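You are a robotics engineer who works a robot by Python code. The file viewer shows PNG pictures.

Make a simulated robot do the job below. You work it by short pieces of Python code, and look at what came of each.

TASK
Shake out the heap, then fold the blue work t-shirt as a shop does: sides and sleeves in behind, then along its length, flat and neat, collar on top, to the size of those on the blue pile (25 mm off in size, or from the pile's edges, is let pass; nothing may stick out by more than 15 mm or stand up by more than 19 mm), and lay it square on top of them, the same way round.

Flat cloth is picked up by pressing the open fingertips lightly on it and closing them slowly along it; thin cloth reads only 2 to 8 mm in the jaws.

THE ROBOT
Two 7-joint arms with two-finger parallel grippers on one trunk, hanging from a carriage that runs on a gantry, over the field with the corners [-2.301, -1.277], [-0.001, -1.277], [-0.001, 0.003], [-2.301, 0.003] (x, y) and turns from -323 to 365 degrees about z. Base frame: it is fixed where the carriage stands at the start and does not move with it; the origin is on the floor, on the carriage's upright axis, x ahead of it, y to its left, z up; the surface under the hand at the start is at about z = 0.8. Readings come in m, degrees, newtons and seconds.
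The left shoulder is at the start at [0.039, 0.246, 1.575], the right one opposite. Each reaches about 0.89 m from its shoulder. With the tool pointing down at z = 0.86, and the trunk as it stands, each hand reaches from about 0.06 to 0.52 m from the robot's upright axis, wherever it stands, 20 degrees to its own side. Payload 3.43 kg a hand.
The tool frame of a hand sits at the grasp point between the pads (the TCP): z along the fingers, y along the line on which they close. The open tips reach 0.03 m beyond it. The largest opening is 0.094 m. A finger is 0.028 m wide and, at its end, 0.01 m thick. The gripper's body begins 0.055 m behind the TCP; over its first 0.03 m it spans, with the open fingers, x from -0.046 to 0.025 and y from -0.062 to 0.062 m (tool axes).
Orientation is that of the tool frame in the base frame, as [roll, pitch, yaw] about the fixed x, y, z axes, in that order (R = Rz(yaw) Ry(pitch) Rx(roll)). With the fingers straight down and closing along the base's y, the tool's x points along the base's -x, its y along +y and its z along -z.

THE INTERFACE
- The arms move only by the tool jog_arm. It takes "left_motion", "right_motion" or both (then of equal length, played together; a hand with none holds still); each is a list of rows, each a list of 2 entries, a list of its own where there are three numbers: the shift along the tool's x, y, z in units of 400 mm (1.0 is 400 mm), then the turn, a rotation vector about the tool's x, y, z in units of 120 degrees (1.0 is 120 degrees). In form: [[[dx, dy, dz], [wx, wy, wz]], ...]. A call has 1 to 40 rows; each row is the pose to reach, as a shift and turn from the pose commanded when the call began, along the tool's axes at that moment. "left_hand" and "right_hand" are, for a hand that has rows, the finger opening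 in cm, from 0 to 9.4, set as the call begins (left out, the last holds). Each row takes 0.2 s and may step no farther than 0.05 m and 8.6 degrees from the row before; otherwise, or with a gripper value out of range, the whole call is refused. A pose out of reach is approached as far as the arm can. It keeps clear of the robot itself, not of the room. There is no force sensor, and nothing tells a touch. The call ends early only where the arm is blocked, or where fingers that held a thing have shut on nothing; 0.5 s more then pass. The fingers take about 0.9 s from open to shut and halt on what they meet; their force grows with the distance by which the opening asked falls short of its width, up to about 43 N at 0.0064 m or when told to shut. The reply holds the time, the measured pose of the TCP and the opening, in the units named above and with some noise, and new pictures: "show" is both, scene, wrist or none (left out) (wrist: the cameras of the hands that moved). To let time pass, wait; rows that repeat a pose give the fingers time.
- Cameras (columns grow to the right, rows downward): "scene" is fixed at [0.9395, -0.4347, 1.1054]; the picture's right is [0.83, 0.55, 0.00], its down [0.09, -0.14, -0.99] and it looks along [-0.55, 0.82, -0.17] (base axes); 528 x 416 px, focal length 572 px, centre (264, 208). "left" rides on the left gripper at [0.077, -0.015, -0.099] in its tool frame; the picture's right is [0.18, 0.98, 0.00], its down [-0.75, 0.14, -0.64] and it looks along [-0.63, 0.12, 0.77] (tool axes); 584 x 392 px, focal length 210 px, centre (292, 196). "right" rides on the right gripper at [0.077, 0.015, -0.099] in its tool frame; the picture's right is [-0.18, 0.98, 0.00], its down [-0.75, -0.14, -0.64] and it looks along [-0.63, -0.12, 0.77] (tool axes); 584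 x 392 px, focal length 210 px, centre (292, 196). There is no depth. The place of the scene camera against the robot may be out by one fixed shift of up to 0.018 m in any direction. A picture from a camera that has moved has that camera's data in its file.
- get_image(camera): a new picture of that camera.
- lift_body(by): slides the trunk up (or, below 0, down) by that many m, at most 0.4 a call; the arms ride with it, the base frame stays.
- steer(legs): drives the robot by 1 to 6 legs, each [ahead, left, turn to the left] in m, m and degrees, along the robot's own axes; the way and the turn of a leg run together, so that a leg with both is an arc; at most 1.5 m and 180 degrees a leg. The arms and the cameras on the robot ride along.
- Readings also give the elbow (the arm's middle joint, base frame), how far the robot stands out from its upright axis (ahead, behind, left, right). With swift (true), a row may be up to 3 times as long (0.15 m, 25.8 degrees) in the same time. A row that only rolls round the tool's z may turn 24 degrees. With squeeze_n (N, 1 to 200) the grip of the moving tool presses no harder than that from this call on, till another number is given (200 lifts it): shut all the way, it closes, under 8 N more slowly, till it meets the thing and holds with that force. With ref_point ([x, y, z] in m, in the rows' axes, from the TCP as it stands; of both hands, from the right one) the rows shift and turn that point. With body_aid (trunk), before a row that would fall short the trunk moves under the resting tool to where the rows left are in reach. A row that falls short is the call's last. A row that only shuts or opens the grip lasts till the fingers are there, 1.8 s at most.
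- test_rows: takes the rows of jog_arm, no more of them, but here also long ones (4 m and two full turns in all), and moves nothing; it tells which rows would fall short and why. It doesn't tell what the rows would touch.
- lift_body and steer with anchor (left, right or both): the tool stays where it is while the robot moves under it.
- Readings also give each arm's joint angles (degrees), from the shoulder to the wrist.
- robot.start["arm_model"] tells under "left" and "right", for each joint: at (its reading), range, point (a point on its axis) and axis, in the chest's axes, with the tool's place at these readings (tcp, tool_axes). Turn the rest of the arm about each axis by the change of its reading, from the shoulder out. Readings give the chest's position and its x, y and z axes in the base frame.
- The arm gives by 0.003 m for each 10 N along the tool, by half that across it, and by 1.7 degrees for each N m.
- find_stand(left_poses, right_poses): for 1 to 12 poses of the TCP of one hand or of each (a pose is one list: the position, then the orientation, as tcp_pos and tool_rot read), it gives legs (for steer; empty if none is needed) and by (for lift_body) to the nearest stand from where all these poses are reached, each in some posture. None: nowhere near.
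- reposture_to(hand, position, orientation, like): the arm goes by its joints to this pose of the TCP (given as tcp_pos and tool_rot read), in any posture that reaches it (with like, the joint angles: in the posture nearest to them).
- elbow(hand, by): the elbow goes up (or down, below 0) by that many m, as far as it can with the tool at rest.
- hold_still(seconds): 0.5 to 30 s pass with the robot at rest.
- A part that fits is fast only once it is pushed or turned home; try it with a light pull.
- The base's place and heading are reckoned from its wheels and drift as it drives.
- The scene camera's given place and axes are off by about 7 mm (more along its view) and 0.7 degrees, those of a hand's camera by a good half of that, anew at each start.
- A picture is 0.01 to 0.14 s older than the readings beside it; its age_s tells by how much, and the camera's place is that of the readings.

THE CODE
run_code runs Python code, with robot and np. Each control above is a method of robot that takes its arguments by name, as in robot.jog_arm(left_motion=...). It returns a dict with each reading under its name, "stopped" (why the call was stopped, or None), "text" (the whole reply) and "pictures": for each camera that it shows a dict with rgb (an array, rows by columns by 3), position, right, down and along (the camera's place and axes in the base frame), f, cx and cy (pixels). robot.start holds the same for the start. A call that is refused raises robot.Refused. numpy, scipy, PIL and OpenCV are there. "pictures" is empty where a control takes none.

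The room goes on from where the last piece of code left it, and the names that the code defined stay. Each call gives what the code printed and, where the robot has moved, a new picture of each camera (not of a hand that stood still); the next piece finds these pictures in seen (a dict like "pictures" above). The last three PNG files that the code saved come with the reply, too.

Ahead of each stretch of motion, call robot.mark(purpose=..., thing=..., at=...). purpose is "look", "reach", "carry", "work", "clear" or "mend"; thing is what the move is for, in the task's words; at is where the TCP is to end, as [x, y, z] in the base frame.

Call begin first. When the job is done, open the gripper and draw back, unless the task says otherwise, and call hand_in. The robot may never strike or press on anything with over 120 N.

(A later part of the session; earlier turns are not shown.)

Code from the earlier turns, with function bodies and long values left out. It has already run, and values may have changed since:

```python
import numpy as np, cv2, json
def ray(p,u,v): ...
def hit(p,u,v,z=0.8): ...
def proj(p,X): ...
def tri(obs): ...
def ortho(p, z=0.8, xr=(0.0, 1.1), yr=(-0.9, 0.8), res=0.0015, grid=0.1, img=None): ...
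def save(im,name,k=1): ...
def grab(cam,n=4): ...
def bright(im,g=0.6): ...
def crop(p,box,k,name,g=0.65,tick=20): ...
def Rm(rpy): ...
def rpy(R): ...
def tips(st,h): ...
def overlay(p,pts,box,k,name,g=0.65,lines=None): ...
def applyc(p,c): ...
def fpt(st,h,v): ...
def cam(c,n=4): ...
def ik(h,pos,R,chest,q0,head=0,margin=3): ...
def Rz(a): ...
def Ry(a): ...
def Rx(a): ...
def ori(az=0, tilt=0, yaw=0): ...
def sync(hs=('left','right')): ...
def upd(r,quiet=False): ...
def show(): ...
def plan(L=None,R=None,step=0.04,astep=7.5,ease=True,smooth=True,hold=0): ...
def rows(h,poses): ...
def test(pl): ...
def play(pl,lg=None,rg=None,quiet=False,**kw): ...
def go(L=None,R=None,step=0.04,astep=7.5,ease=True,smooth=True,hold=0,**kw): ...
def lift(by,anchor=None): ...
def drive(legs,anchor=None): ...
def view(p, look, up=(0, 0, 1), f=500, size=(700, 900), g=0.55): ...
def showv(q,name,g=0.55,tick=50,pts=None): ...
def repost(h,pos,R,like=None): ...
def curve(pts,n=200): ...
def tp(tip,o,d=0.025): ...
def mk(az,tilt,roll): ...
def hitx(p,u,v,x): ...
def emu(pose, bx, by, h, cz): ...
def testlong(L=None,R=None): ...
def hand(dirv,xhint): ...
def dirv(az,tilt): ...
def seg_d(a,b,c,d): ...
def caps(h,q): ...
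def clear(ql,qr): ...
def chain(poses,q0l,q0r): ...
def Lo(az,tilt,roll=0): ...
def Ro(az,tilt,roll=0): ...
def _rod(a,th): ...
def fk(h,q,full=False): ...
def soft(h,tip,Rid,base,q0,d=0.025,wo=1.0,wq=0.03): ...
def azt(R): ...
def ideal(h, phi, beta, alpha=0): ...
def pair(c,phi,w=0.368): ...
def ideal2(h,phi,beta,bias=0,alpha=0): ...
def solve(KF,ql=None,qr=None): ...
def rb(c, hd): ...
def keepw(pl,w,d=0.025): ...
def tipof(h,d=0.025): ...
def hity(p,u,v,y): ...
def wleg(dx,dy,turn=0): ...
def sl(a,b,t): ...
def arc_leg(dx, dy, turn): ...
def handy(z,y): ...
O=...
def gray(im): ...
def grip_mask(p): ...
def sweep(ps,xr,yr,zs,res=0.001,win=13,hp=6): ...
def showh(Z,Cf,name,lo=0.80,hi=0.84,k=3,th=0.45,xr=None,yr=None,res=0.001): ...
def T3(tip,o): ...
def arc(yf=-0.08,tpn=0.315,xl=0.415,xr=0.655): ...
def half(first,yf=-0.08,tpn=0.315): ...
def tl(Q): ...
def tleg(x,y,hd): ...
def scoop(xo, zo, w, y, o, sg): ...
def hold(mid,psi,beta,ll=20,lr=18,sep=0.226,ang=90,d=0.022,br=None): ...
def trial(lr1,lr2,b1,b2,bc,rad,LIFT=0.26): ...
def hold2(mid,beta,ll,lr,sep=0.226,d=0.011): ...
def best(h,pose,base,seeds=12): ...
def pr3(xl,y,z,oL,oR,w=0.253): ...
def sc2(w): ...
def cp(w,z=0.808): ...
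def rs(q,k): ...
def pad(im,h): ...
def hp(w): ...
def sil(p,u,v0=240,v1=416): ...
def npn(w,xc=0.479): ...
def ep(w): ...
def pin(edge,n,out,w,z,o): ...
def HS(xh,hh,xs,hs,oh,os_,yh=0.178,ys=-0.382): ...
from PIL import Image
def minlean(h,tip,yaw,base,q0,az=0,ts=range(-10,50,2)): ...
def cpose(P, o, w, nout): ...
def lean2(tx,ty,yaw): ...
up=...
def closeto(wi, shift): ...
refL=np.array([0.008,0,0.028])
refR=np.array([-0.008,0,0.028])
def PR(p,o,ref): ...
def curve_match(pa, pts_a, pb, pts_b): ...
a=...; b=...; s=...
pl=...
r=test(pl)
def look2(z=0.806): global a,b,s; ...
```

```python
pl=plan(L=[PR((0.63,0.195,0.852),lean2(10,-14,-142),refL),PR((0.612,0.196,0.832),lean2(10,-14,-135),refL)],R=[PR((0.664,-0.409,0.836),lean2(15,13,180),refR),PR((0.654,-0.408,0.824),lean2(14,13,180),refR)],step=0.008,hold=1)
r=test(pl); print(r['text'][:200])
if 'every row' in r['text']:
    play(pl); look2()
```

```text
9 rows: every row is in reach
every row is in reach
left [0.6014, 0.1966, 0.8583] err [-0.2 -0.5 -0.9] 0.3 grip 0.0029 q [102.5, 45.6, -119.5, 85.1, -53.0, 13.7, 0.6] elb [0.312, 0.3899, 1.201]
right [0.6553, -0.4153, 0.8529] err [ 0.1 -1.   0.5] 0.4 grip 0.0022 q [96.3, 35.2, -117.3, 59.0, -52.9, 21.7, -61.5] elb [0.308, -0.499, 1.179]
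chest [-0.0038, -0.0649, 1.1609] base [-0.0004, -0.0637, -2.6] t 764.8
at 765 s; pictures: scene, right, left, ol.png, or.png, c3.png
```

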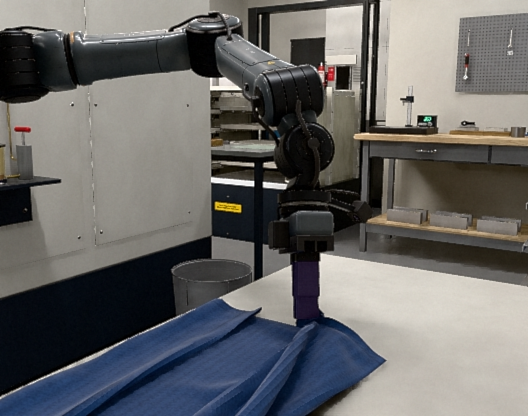

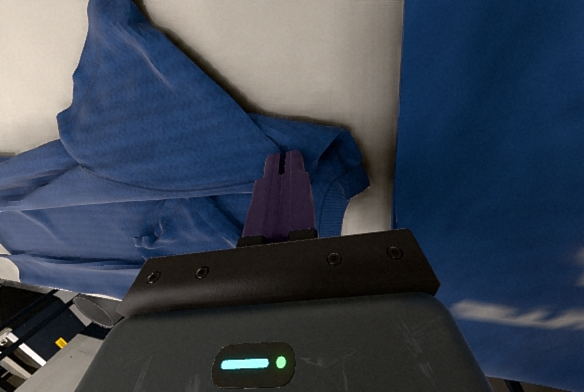

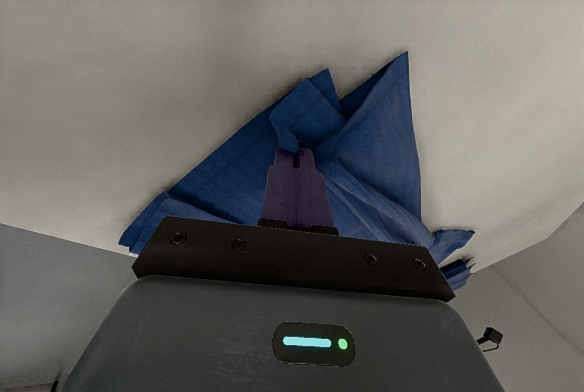

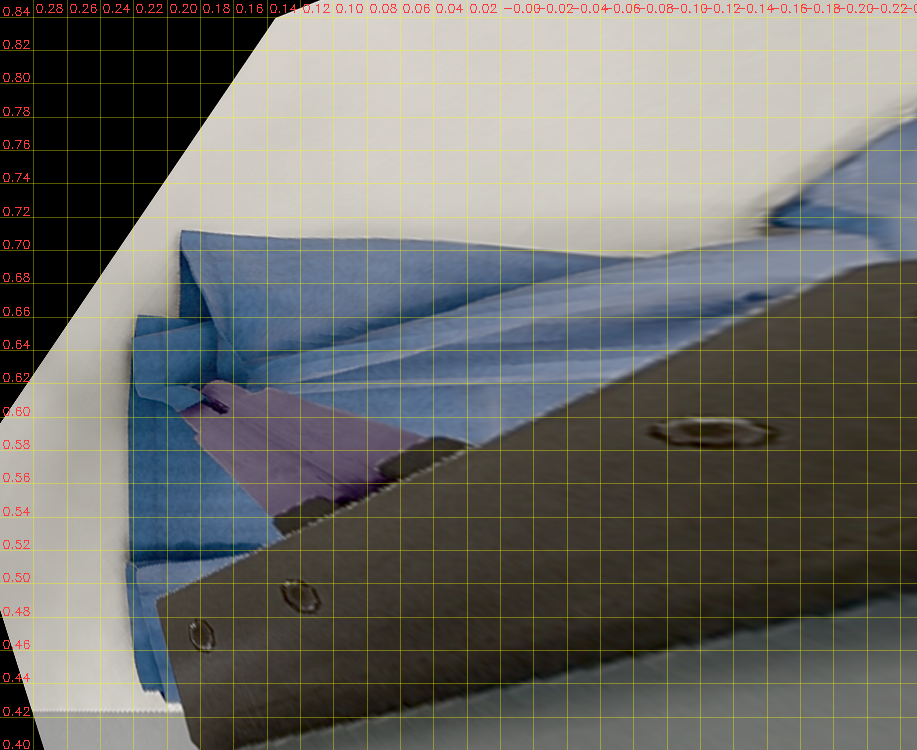

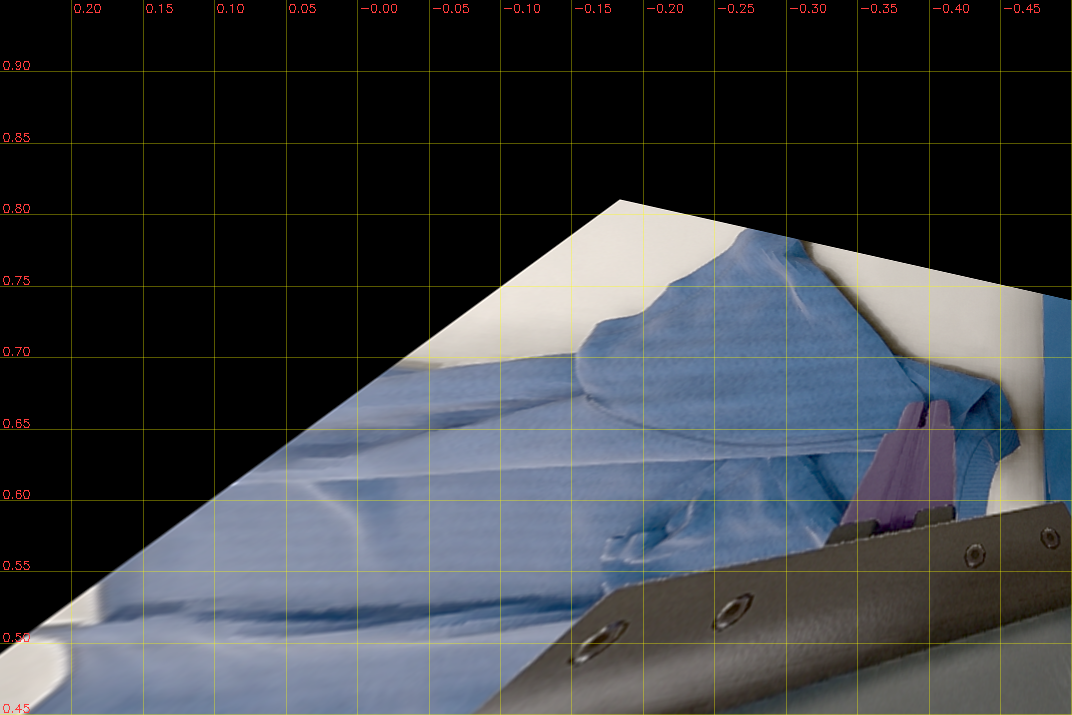

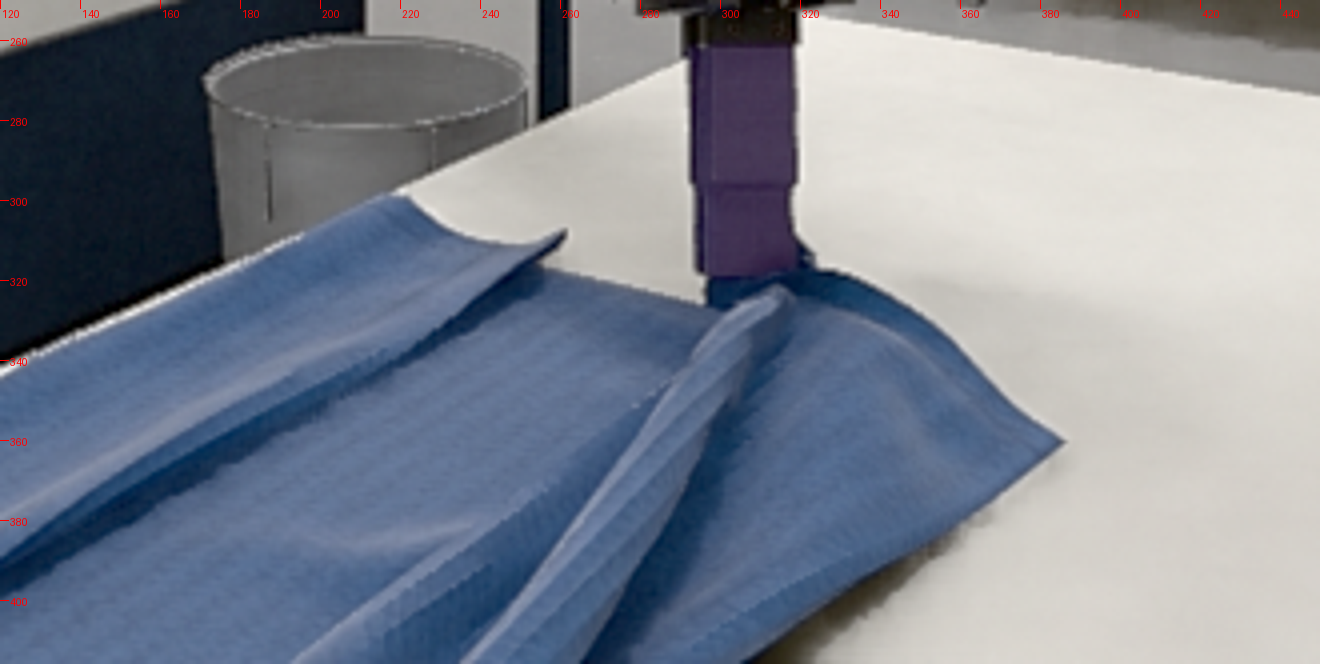

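```python
robot.mark(purpose='reach',thing='far sleeve of the blue work t-shirt',at=[0.775,-0.285,0.90])
go(R=[(None,None)],hold=3,rg=2.6,quiet=True)
pl=plan(R=[PR((0.652,-0.412,0.85),lean2(14,10,180),refR),PR((0.70,-0.35,0.90),lean2(18,4,180),refR),PR((0.755,-0.29,0.90),lean2(23,0,180),refR)],step=0.03,hold=1)
r=test(pl); print(r['text'][:200])
if 'every row' in r['text']:
    play(pl,rg=4.0)
    b=cam('right',4)
    O(b,'or.png',xr=(0.55,0.87),yr=(-0.50,-0.08),res=0.0004,z=0.808,grid=0.02)
    crop(b,(190,40,390,230),5,'c1.png')
```

```text
9 rows: every row is in reach
every row is in reach
left [0.6013, 0.1963, 0.8582] err [-0.3 -0.8 -1. ] 0.2 grip 0.0029 q [102.6, 45.5, -119.5, 85.1, -53.0, 13.8, 0.6] elb [0.312, 0.39, 1.202]
right [0.7518, -0.2904, 0.9292] err [ 0.4 -0.4  0.3] 0.3 grip 0.0403 q [99.0, 6.1, -123.2, 34.0, -57.0, 20.0, -54.8] elb [0.362, -0.339, 1.197]
chest [-0.0039, -0.0651, 1.1608] base [-0.0004, -0.0638, -2.6] t 768.7
at 769 s; pictures: scene, right, or.png, c1.png
```

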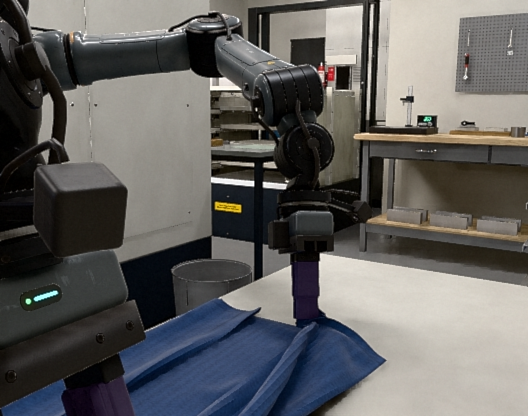

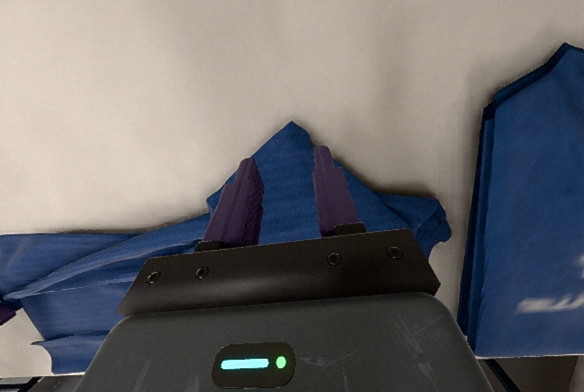

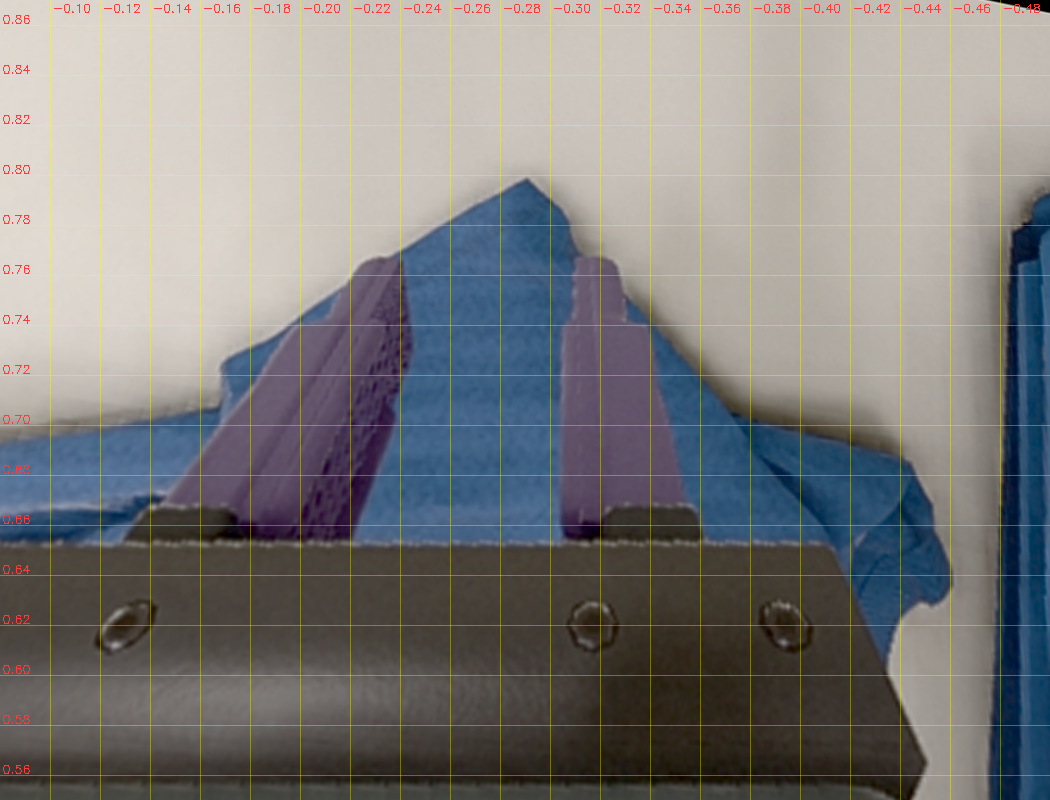

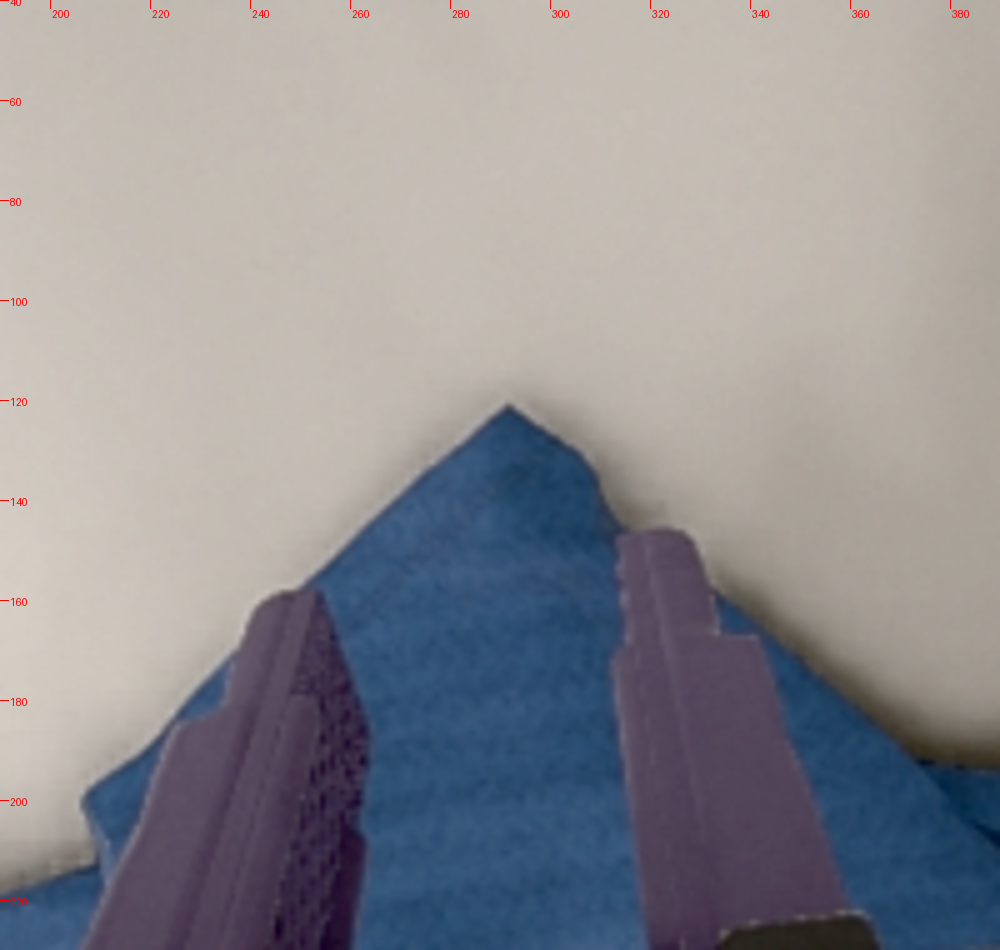

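```python
w=0.04
for t in (24,26,28,30):
    oA=lean2(t,6,180)
    gA=cpose((0.773,-0.319,0.8025),oA,w,np.array([0,-1,0]))
    pl=plan(R=[up(gA,(-0.004,0,0.025)),gA],step=0.02,hold=1)
    r=test(pl); print(t,r['text'][:160])
    if 'every row' in r['text']: break
oA=lean2(t+1,6,180); gA=cpose((0.773,-0.319,0.8025),oA,w,np.array([0,-1,0]))
go(R=[up(gA,(-0.004,0,0.025)),gA],step=0.02,hold=1)
b=cam('right',3); crop(b,(200,80,380,230),6,'c2.png')
```

```text
7 rows: every row is in reach
24 every row is in reach
left [0.6013, 0.1964, 0.8583] err [-0.3 -0.7 -0.9] 0.2 grip 0.0029 q [102.6, 45.5, -119.5, 85.1, -53.0, 13.8, 0.6] elb [0.312, 0.39, 1.202]
right [0.7723, -0.3031, 0.8377] err [-0.4 -0.9  0.3] 0.3 grip 0.0403 q [85.6, 0.7, -133.0, 15.3, -40.8, 31.7, -51.5] elb [0.361, -0.31, 1.114]
chest [-0.0039, -0.0651, 1.1608] base [-0.0004, -0.0638, -2.6] t 770.2
at 770 s; pictures: scene, right, c2.png
```

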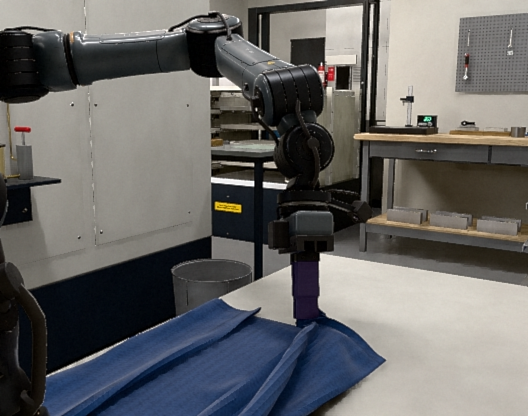

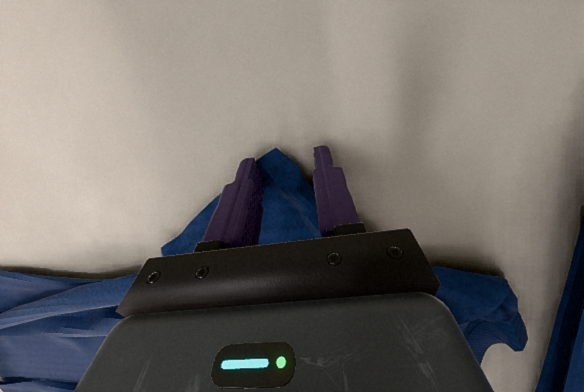

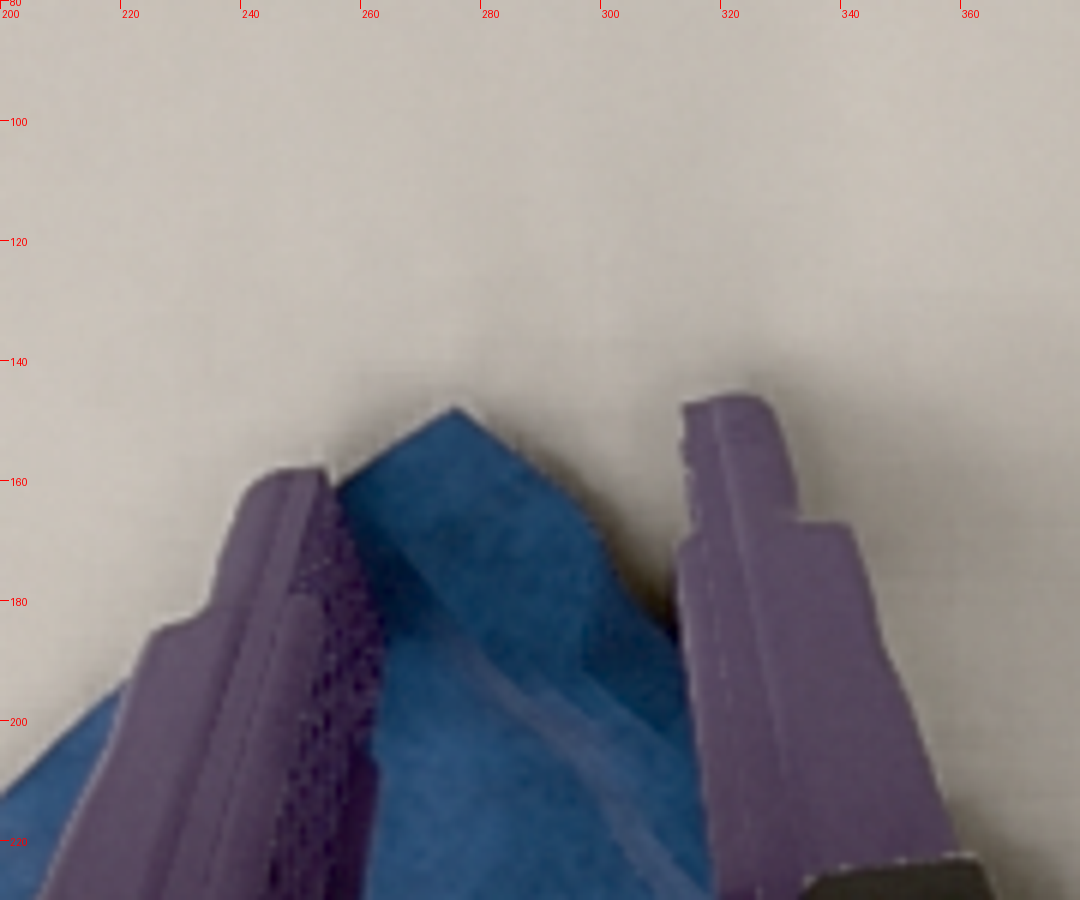

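```python
robot.mark(purpose='work',thing='far sleeve of the blue work t-shirt',at=[0.505,-0.29,0.855])
oA=lean2(25,3,180)
for wi,yo,hd_ in ((0.028,-0.3125,1),(0.014,-0.303,1),(0.0,-0.296,3)):
    r=go(R=[cpose((0.773,yo,0.802),oA,max(wi,0.003),np.array([0,-1,0]))],step=0.003,ease=False,hold=hd_,rg=wi*100,quiet=wi>0)
    if r.get('stopped'): break
b=cam('right',3); crop(b,(200,80,380,230),6,'c2.png')
KA=[PR((0.772,-0.294,0.83),lean2(25,3,180),refR),PR((0.748,-0.293,0.885),lean2(25,2,180),refR),PR((0.705,-0.292,0.935),lean2(25,0,180),refR),PR((0.65,-0.291,0.952),lean2(25,0,180),refR),
    PR((0.585,-0.29,0.905),lean2(25,0,180),refR),PR((0.535,-0.29,0.86),lean2(25,0,180),refR),PR((0.51,-0.29,0.835),lean2(25,0,180),refR)]
print(test(plan(R=KA,step=0.02))['text'][:300])
```

```text
left [0.6014, 0.1966, 0.8583] err [-0.2 -0.5 -0.9] 0.2 grip 0.0029 q [102.5, 45.5, -119.6, 85.1, -53.0, 13.7, 0.5] elb [0.312, 0.39, 1.202]
right [0.7736, -0.2969, 0.8352] err [ 0.6 -0.8  0.1] 0.1 grip 0.0026 q [85.4, -1.3, -138.5, 15.2, -39.2, 32.3, -47.0] elb [0.361, -0.3, 1.111]
chest [-0.0038, -0.065, 1.1616] base [-0.0004, -0.0637, -2.6] t 773.5
21 rows: every row is in reach
every row is in reach
at 774 s; pictures: scene, right, c2.png
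```

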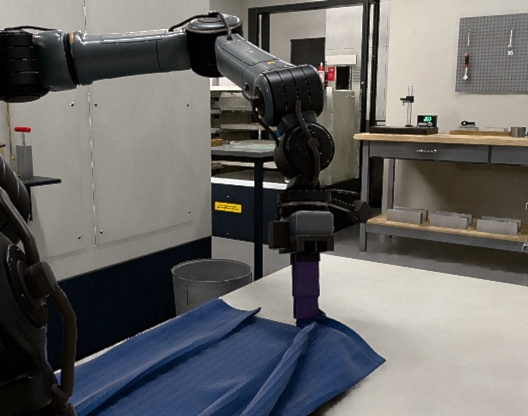

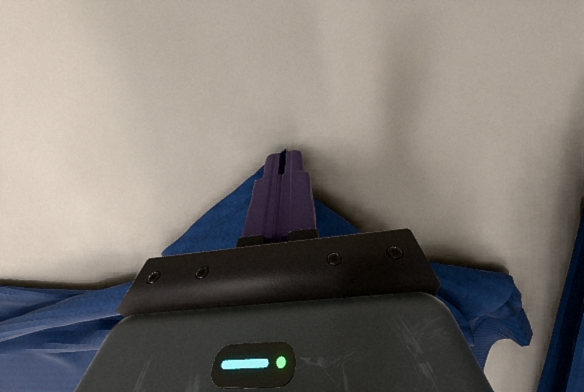

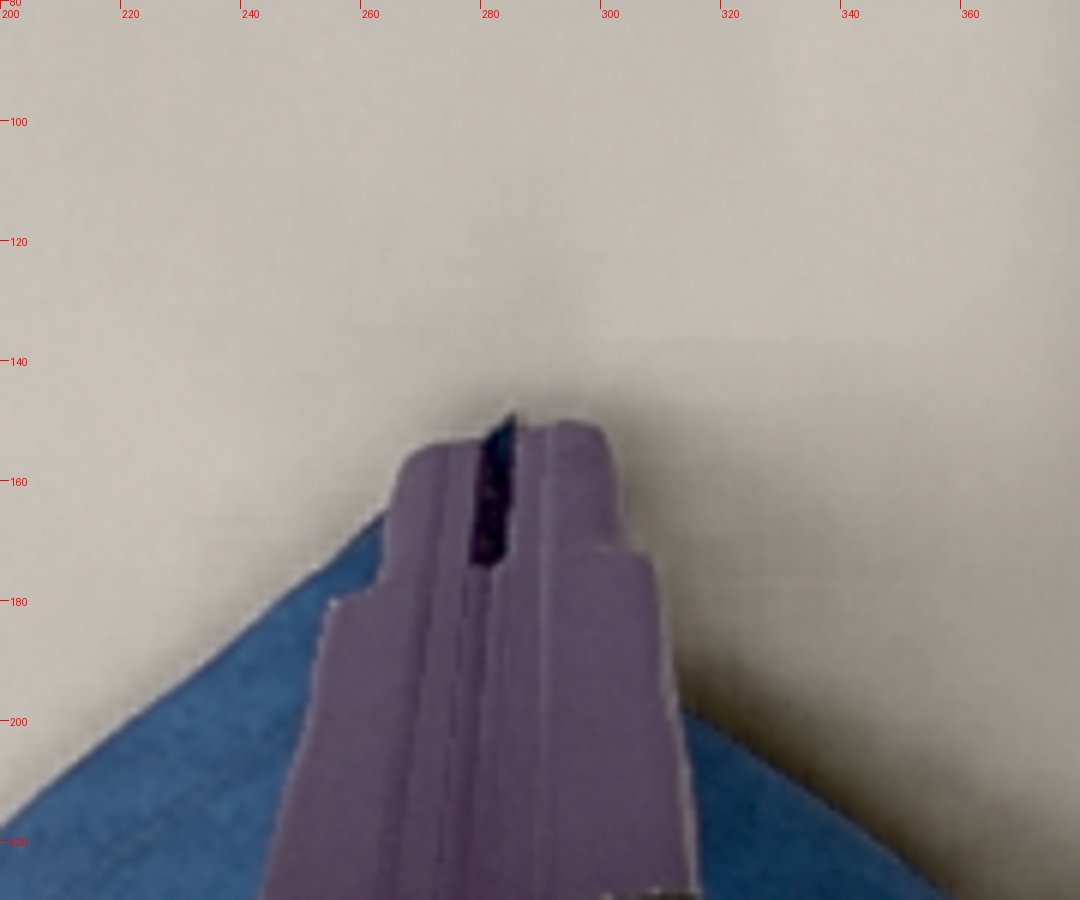

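```python
KA=[PR((0.772,-0.294,0.83),lean2(27,3,180),refR),PR((0.748,-0.293,0.885),lean2(33,2,180),refR),PR((0.705,-0.292,0.935),lean2(40,0,180),refR),PR((0.65,-0.291,0.955),lean2(44,0,180),refR),
    PR((0.585,-0.29,0.905),lean2(44,0,180),refR),PR((0.535,-0.29,0.86),lean2(42,0,180),refR),PR((0.51,-0.29,0.835),lean2(40,0,180),refR)]
r=test(plan(R=KA,step=0.02)); print(r['text'][:300])
if 'every row' in r['text']:
    go(R=KA[:4],step=0.02,hold=1); look2()
    crop(a,(330,120,584,330),4,'c3.png')
```

```text
21 rows: every row is in reach
every row is in reach
left [0.6014, 0.1969, 0.8583] err [-0.2 -0.2 -0.9] 0.2 grip 0.0029 q [102.5, 45.5, -119.6, 85.1, -53.0, 13.7, 0.5] elb [0.312, 0.39, 1.202]
right [0.6363, -0.2914, 0.9814] err [-0.  -0.4  0.7] 0.1 grip 0.0026 q [108.5, 39.3, -111.9, 99.9, -52.8, -24.2, -36.4] elb [0.285, -0.517, 1.24]
chest [-0.0038, -0.0648, 1.1616] base [-0.0004, -0.0637, -2.6] t 776.5
at 777 s; pictures: scene, right, ol.png, or.png, c3.png
```

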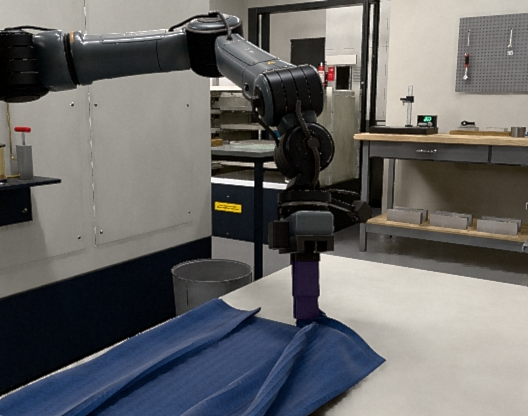

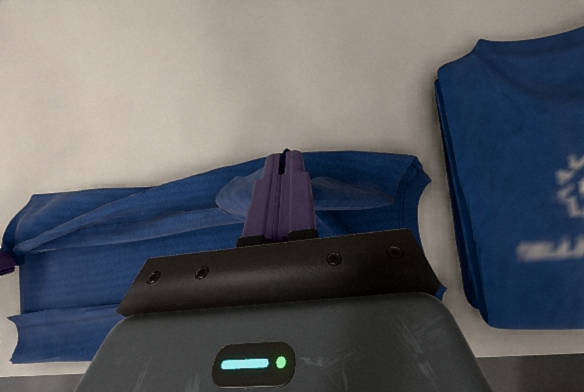

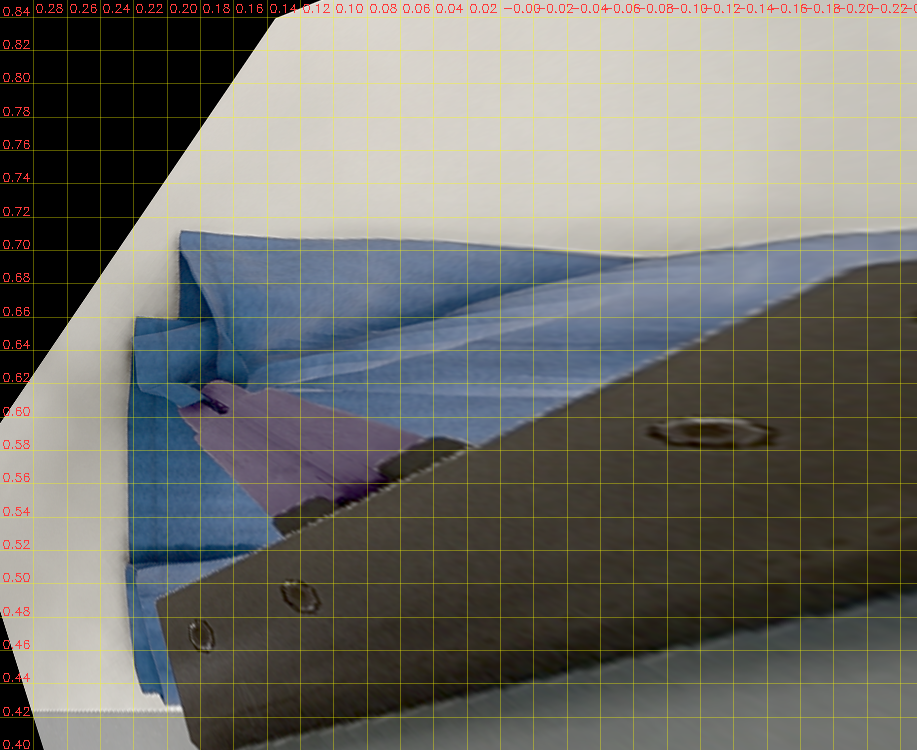

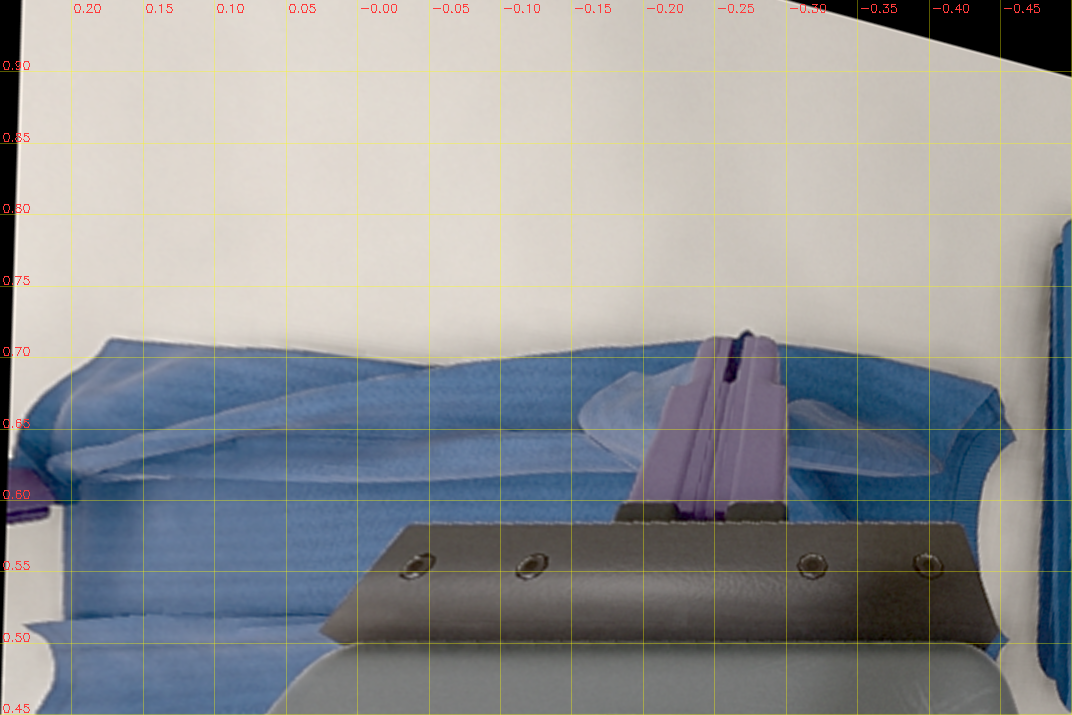

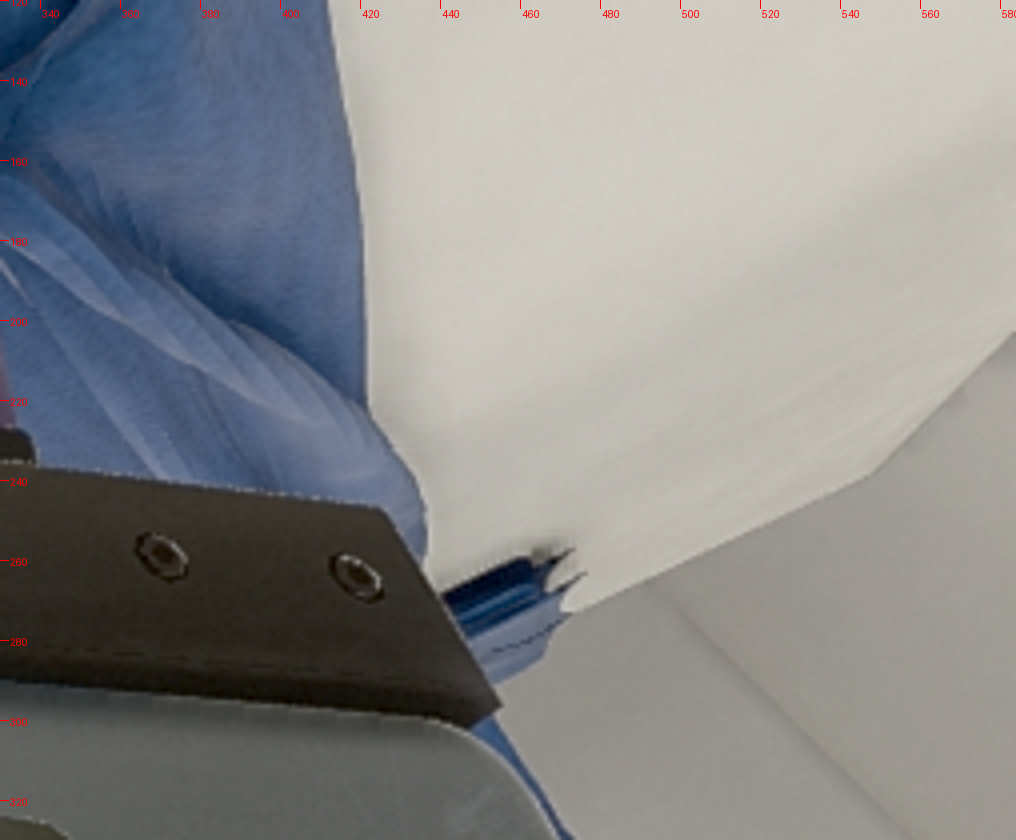

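```python
go(R=[PR((0.60,-0.291,0.925),lean2(44,0,180),refR),PR((0.535,-0.292,0.872),lean2(42,0,180),refR)],step=0.015,hold=1); look2()
crop(b,(0,60,500,300),2.4,'c3.png') if False else None
```

```text
left [0.6011, 0.1968, 0.8582] err [-0.5 -0.3 -1. ] 0.2 grip 0.0029 q [102.6, 45.6, -119.5, 85.1, -53.1, 13.8, 0.6] elb [0.312, 0.39, 1.201]
right [0.522, -0.293, 0.898] err [-0.2 -1.  -0.2] 0.2 grip 0.0026 q [103.8, 47.2, -117.0, 120.7, -52.4, -38.8, -28.3] elb [0.26, -0.554, 1.206]
chest [-0.0039, -0.0649, 1.1604] base [-0.0004, -0.0637, -2.6] t 779.6
at 780 s; pictures: scene, right, ol.png, or.png, c3.png
```

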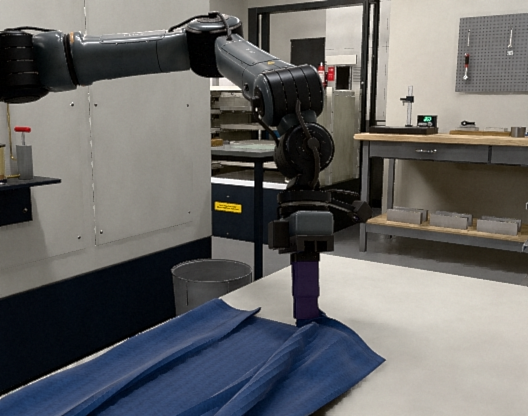

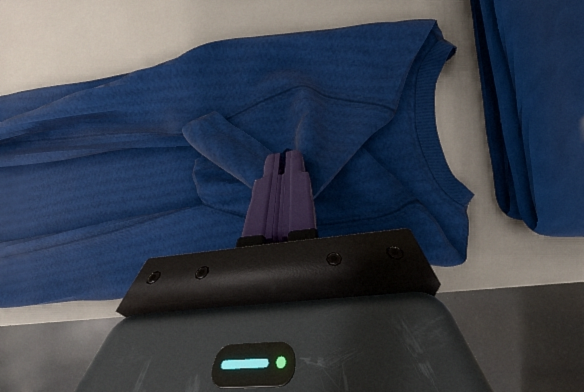

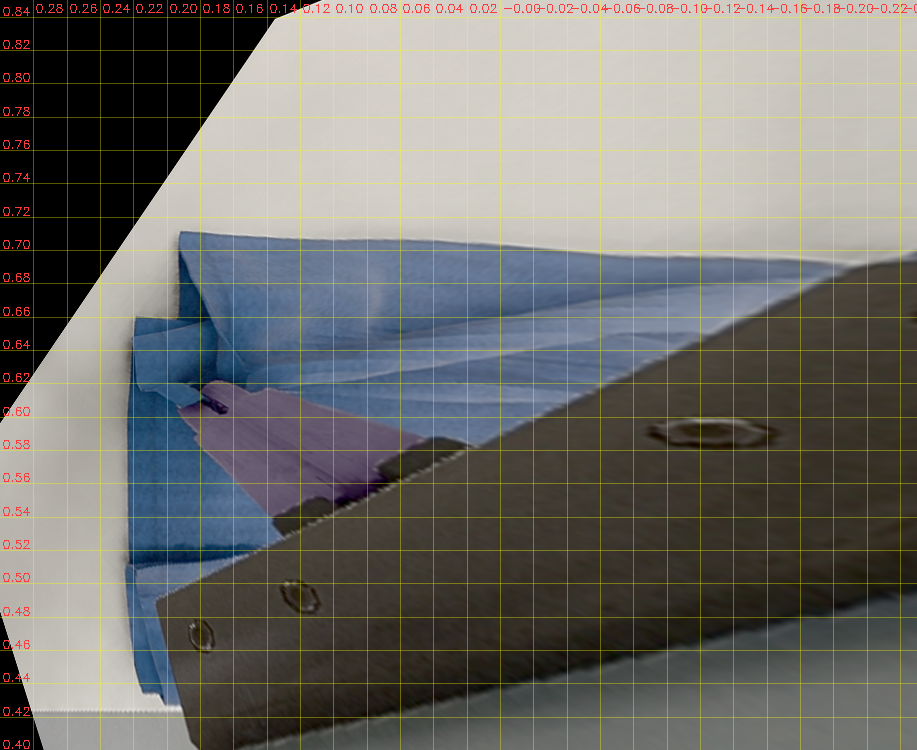

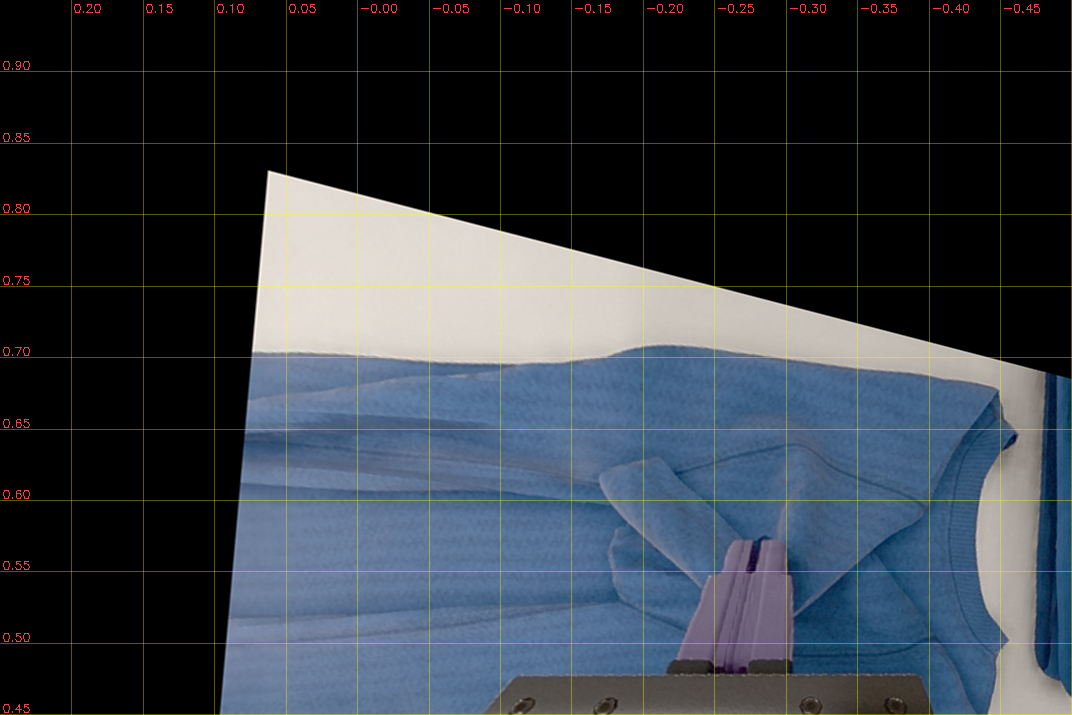

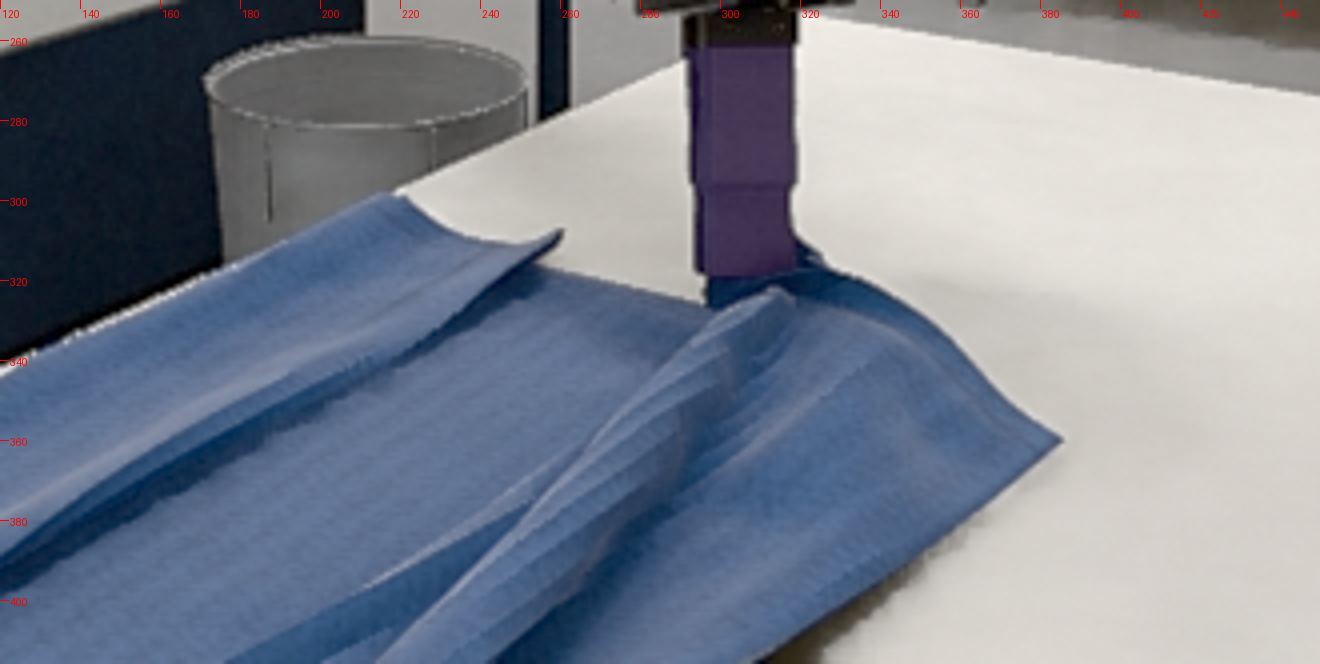

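```python
pl=plan(R=[PR((0.497,-0.292,0.838),lean2(38,0,180),refR)],step=0.012,hold=1)
r=test(pl); print(r['text'][:200])
if 'every row' in r['text']:
    play(pl); look2(0.812)
    crop(b,(60,0,500,260),2.5,'c3.png') if False else crop(b,(60,0,500,260),3,'c3.png')
```

```text
7 rows: every row is in reach
every row is in reach
left [0.6014, 0.1969, 0.8584] err [-0.2 -0.2 -0.8] 0.2 grip 0.0029 q [102.6, 45.6, -119.5, 85.1, -53.1, 13.8, 0.6] elb [0.312, 0.39, 1.201]
right [0.4865, -0.2923, 0.8649] err [ 0.4 -0.3 -0.1] 0.0 grip 0.0026 q [100.8, 47.7, -118.2, 123.8, -53.8, -40.2, -25.5] elb [0.26, -0.556, 1.193]
chest [-0.0037, -0.0647, 1.1604] base [-0.0004, -0.0637, -2.6] t 781.2
at 781 s; pictures: scene, right, ol.png, or.png, c3.png
```

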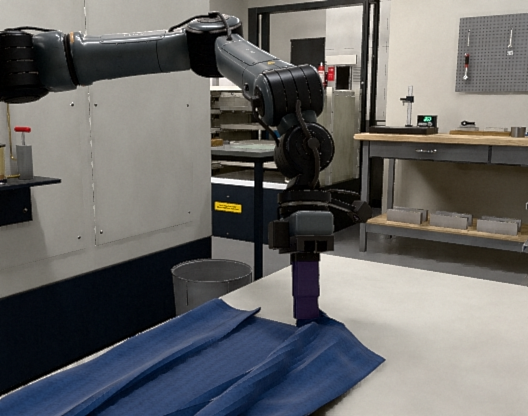

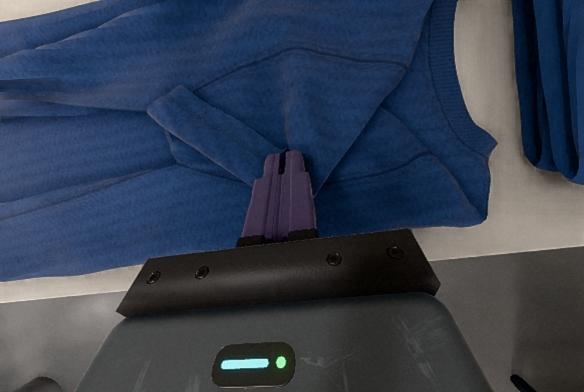

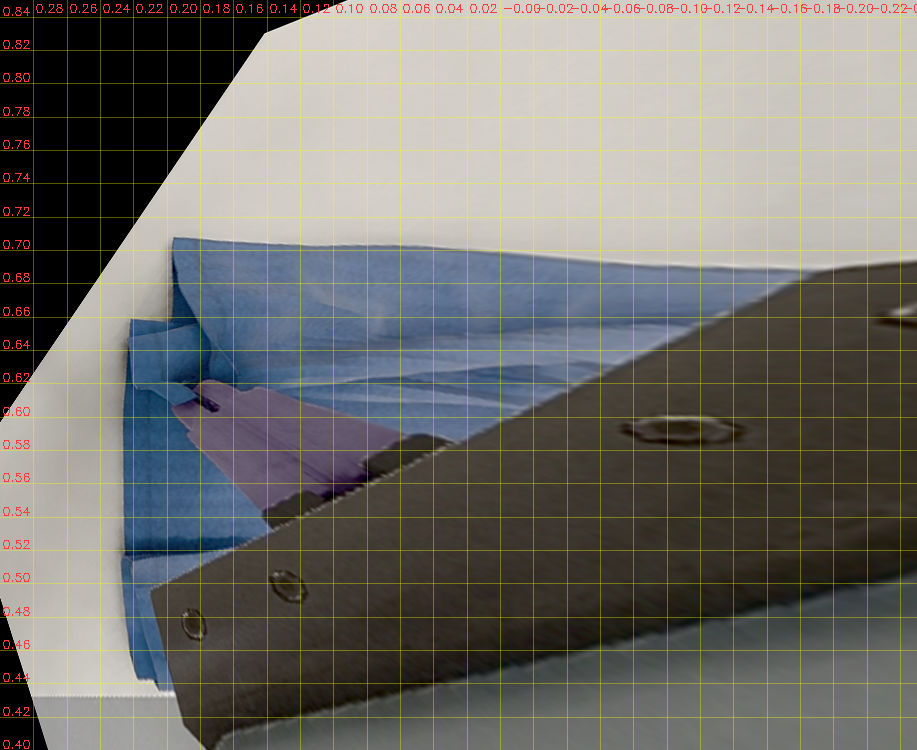

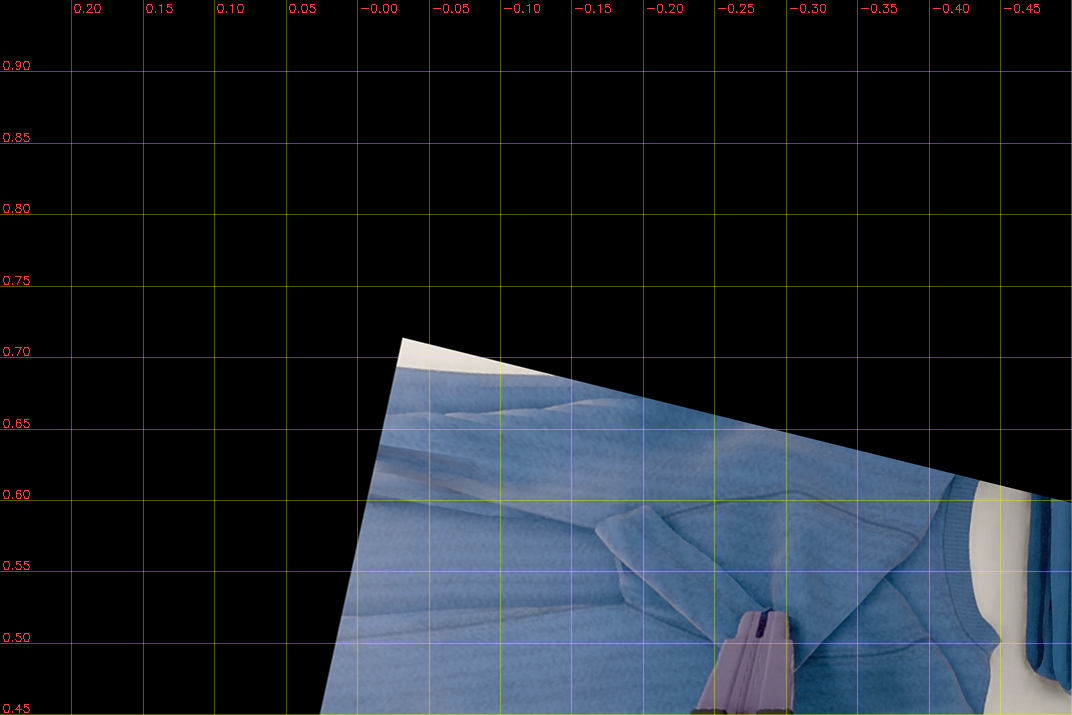

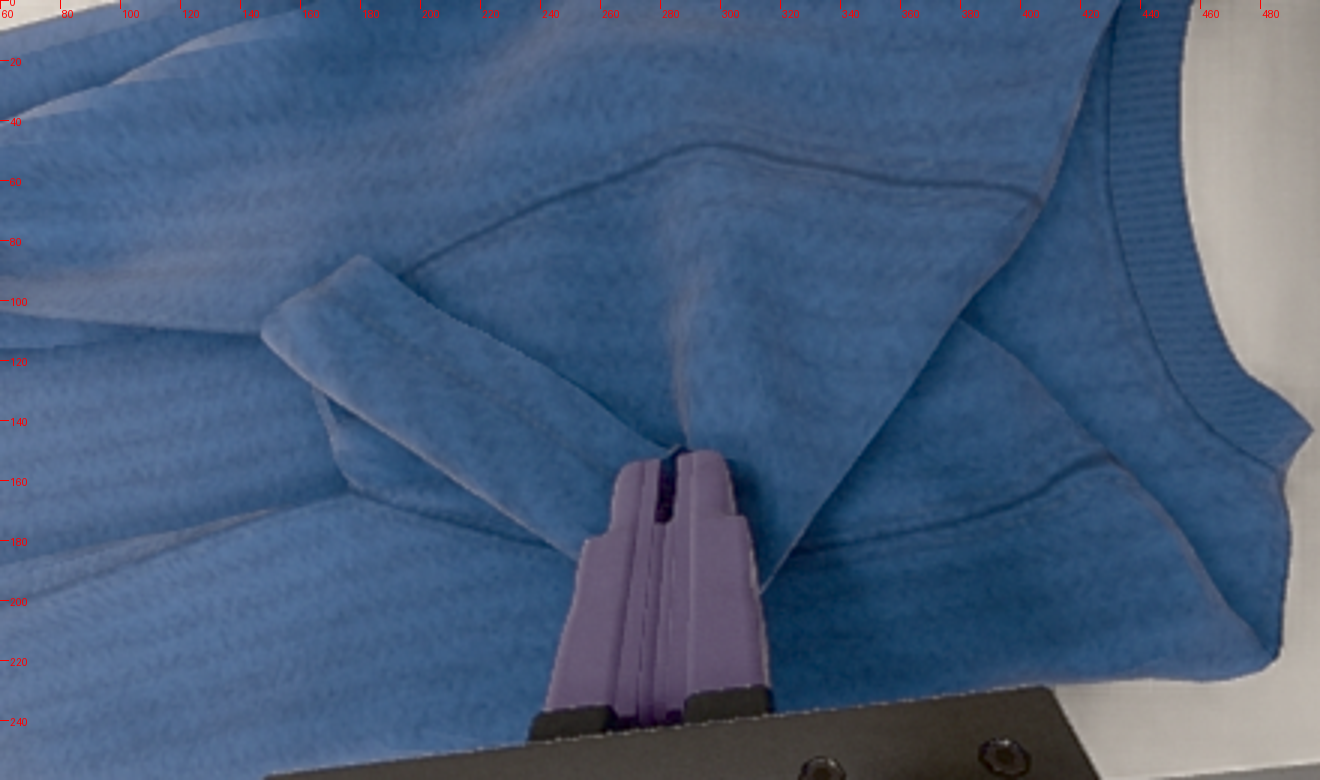

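```python
robot.mark(purpose='mend',thing='far hem corner of the blue work t-shirt',at=[0.60,0.18,0.93])
go(L=[PR((0.608,0.196,0.822),lean2(10,-12,-128),refL)],step=0.008,quiet=True)
go(L=[(None,None)],hold=3,lg=3.0,quiet=True)
pl=plan(L=[PR((0.603,0.20,0.85),lean2(10,-8,-120),refL),T3((0.60,0.17,0.91),ori(0,8,-90))],step=0.02,hold=1)
r=test(pl); print(r['text'][:200])
if 'every row' in r['text']:
    play(pl)
    a=cam('left',4); s=cam('scene',4)
    O(a,'ol.png',xr=(0.50,0.78),yr=(0.0,0.28),res=0.0003,z=0.812,grid=0.02)
    crop(s,(150,270,420,416),5,'c3.png')
```

```text
8 rows: every row is in reach
every row is in reach
left [0.5958, 0.1699, 0.9389] err [-0.  -0.1 -0.8] 0.1 grip 0.0297 q [110.0, 36.2, -115.3, 85.4, -72.9, 10.7, 51.4] elb [0.333, 0.343, 1.247]
right [0.4865, -0.2926, 0.8649] err [ 0.4 -0.6 -0.1] 0.1 grip 0.0026 q [100.8, 47.7, -118.2, 123.8, -53.7, -40.3, -25.6] elb [0.26, -0.556, 1.193]
chest [-0.0037, -0.0648, 1.1607] base [-0.0004, -0.0637, -2.6] t 785.9
at 786 s; pictures: scene, left, ol.png, c3.png
```

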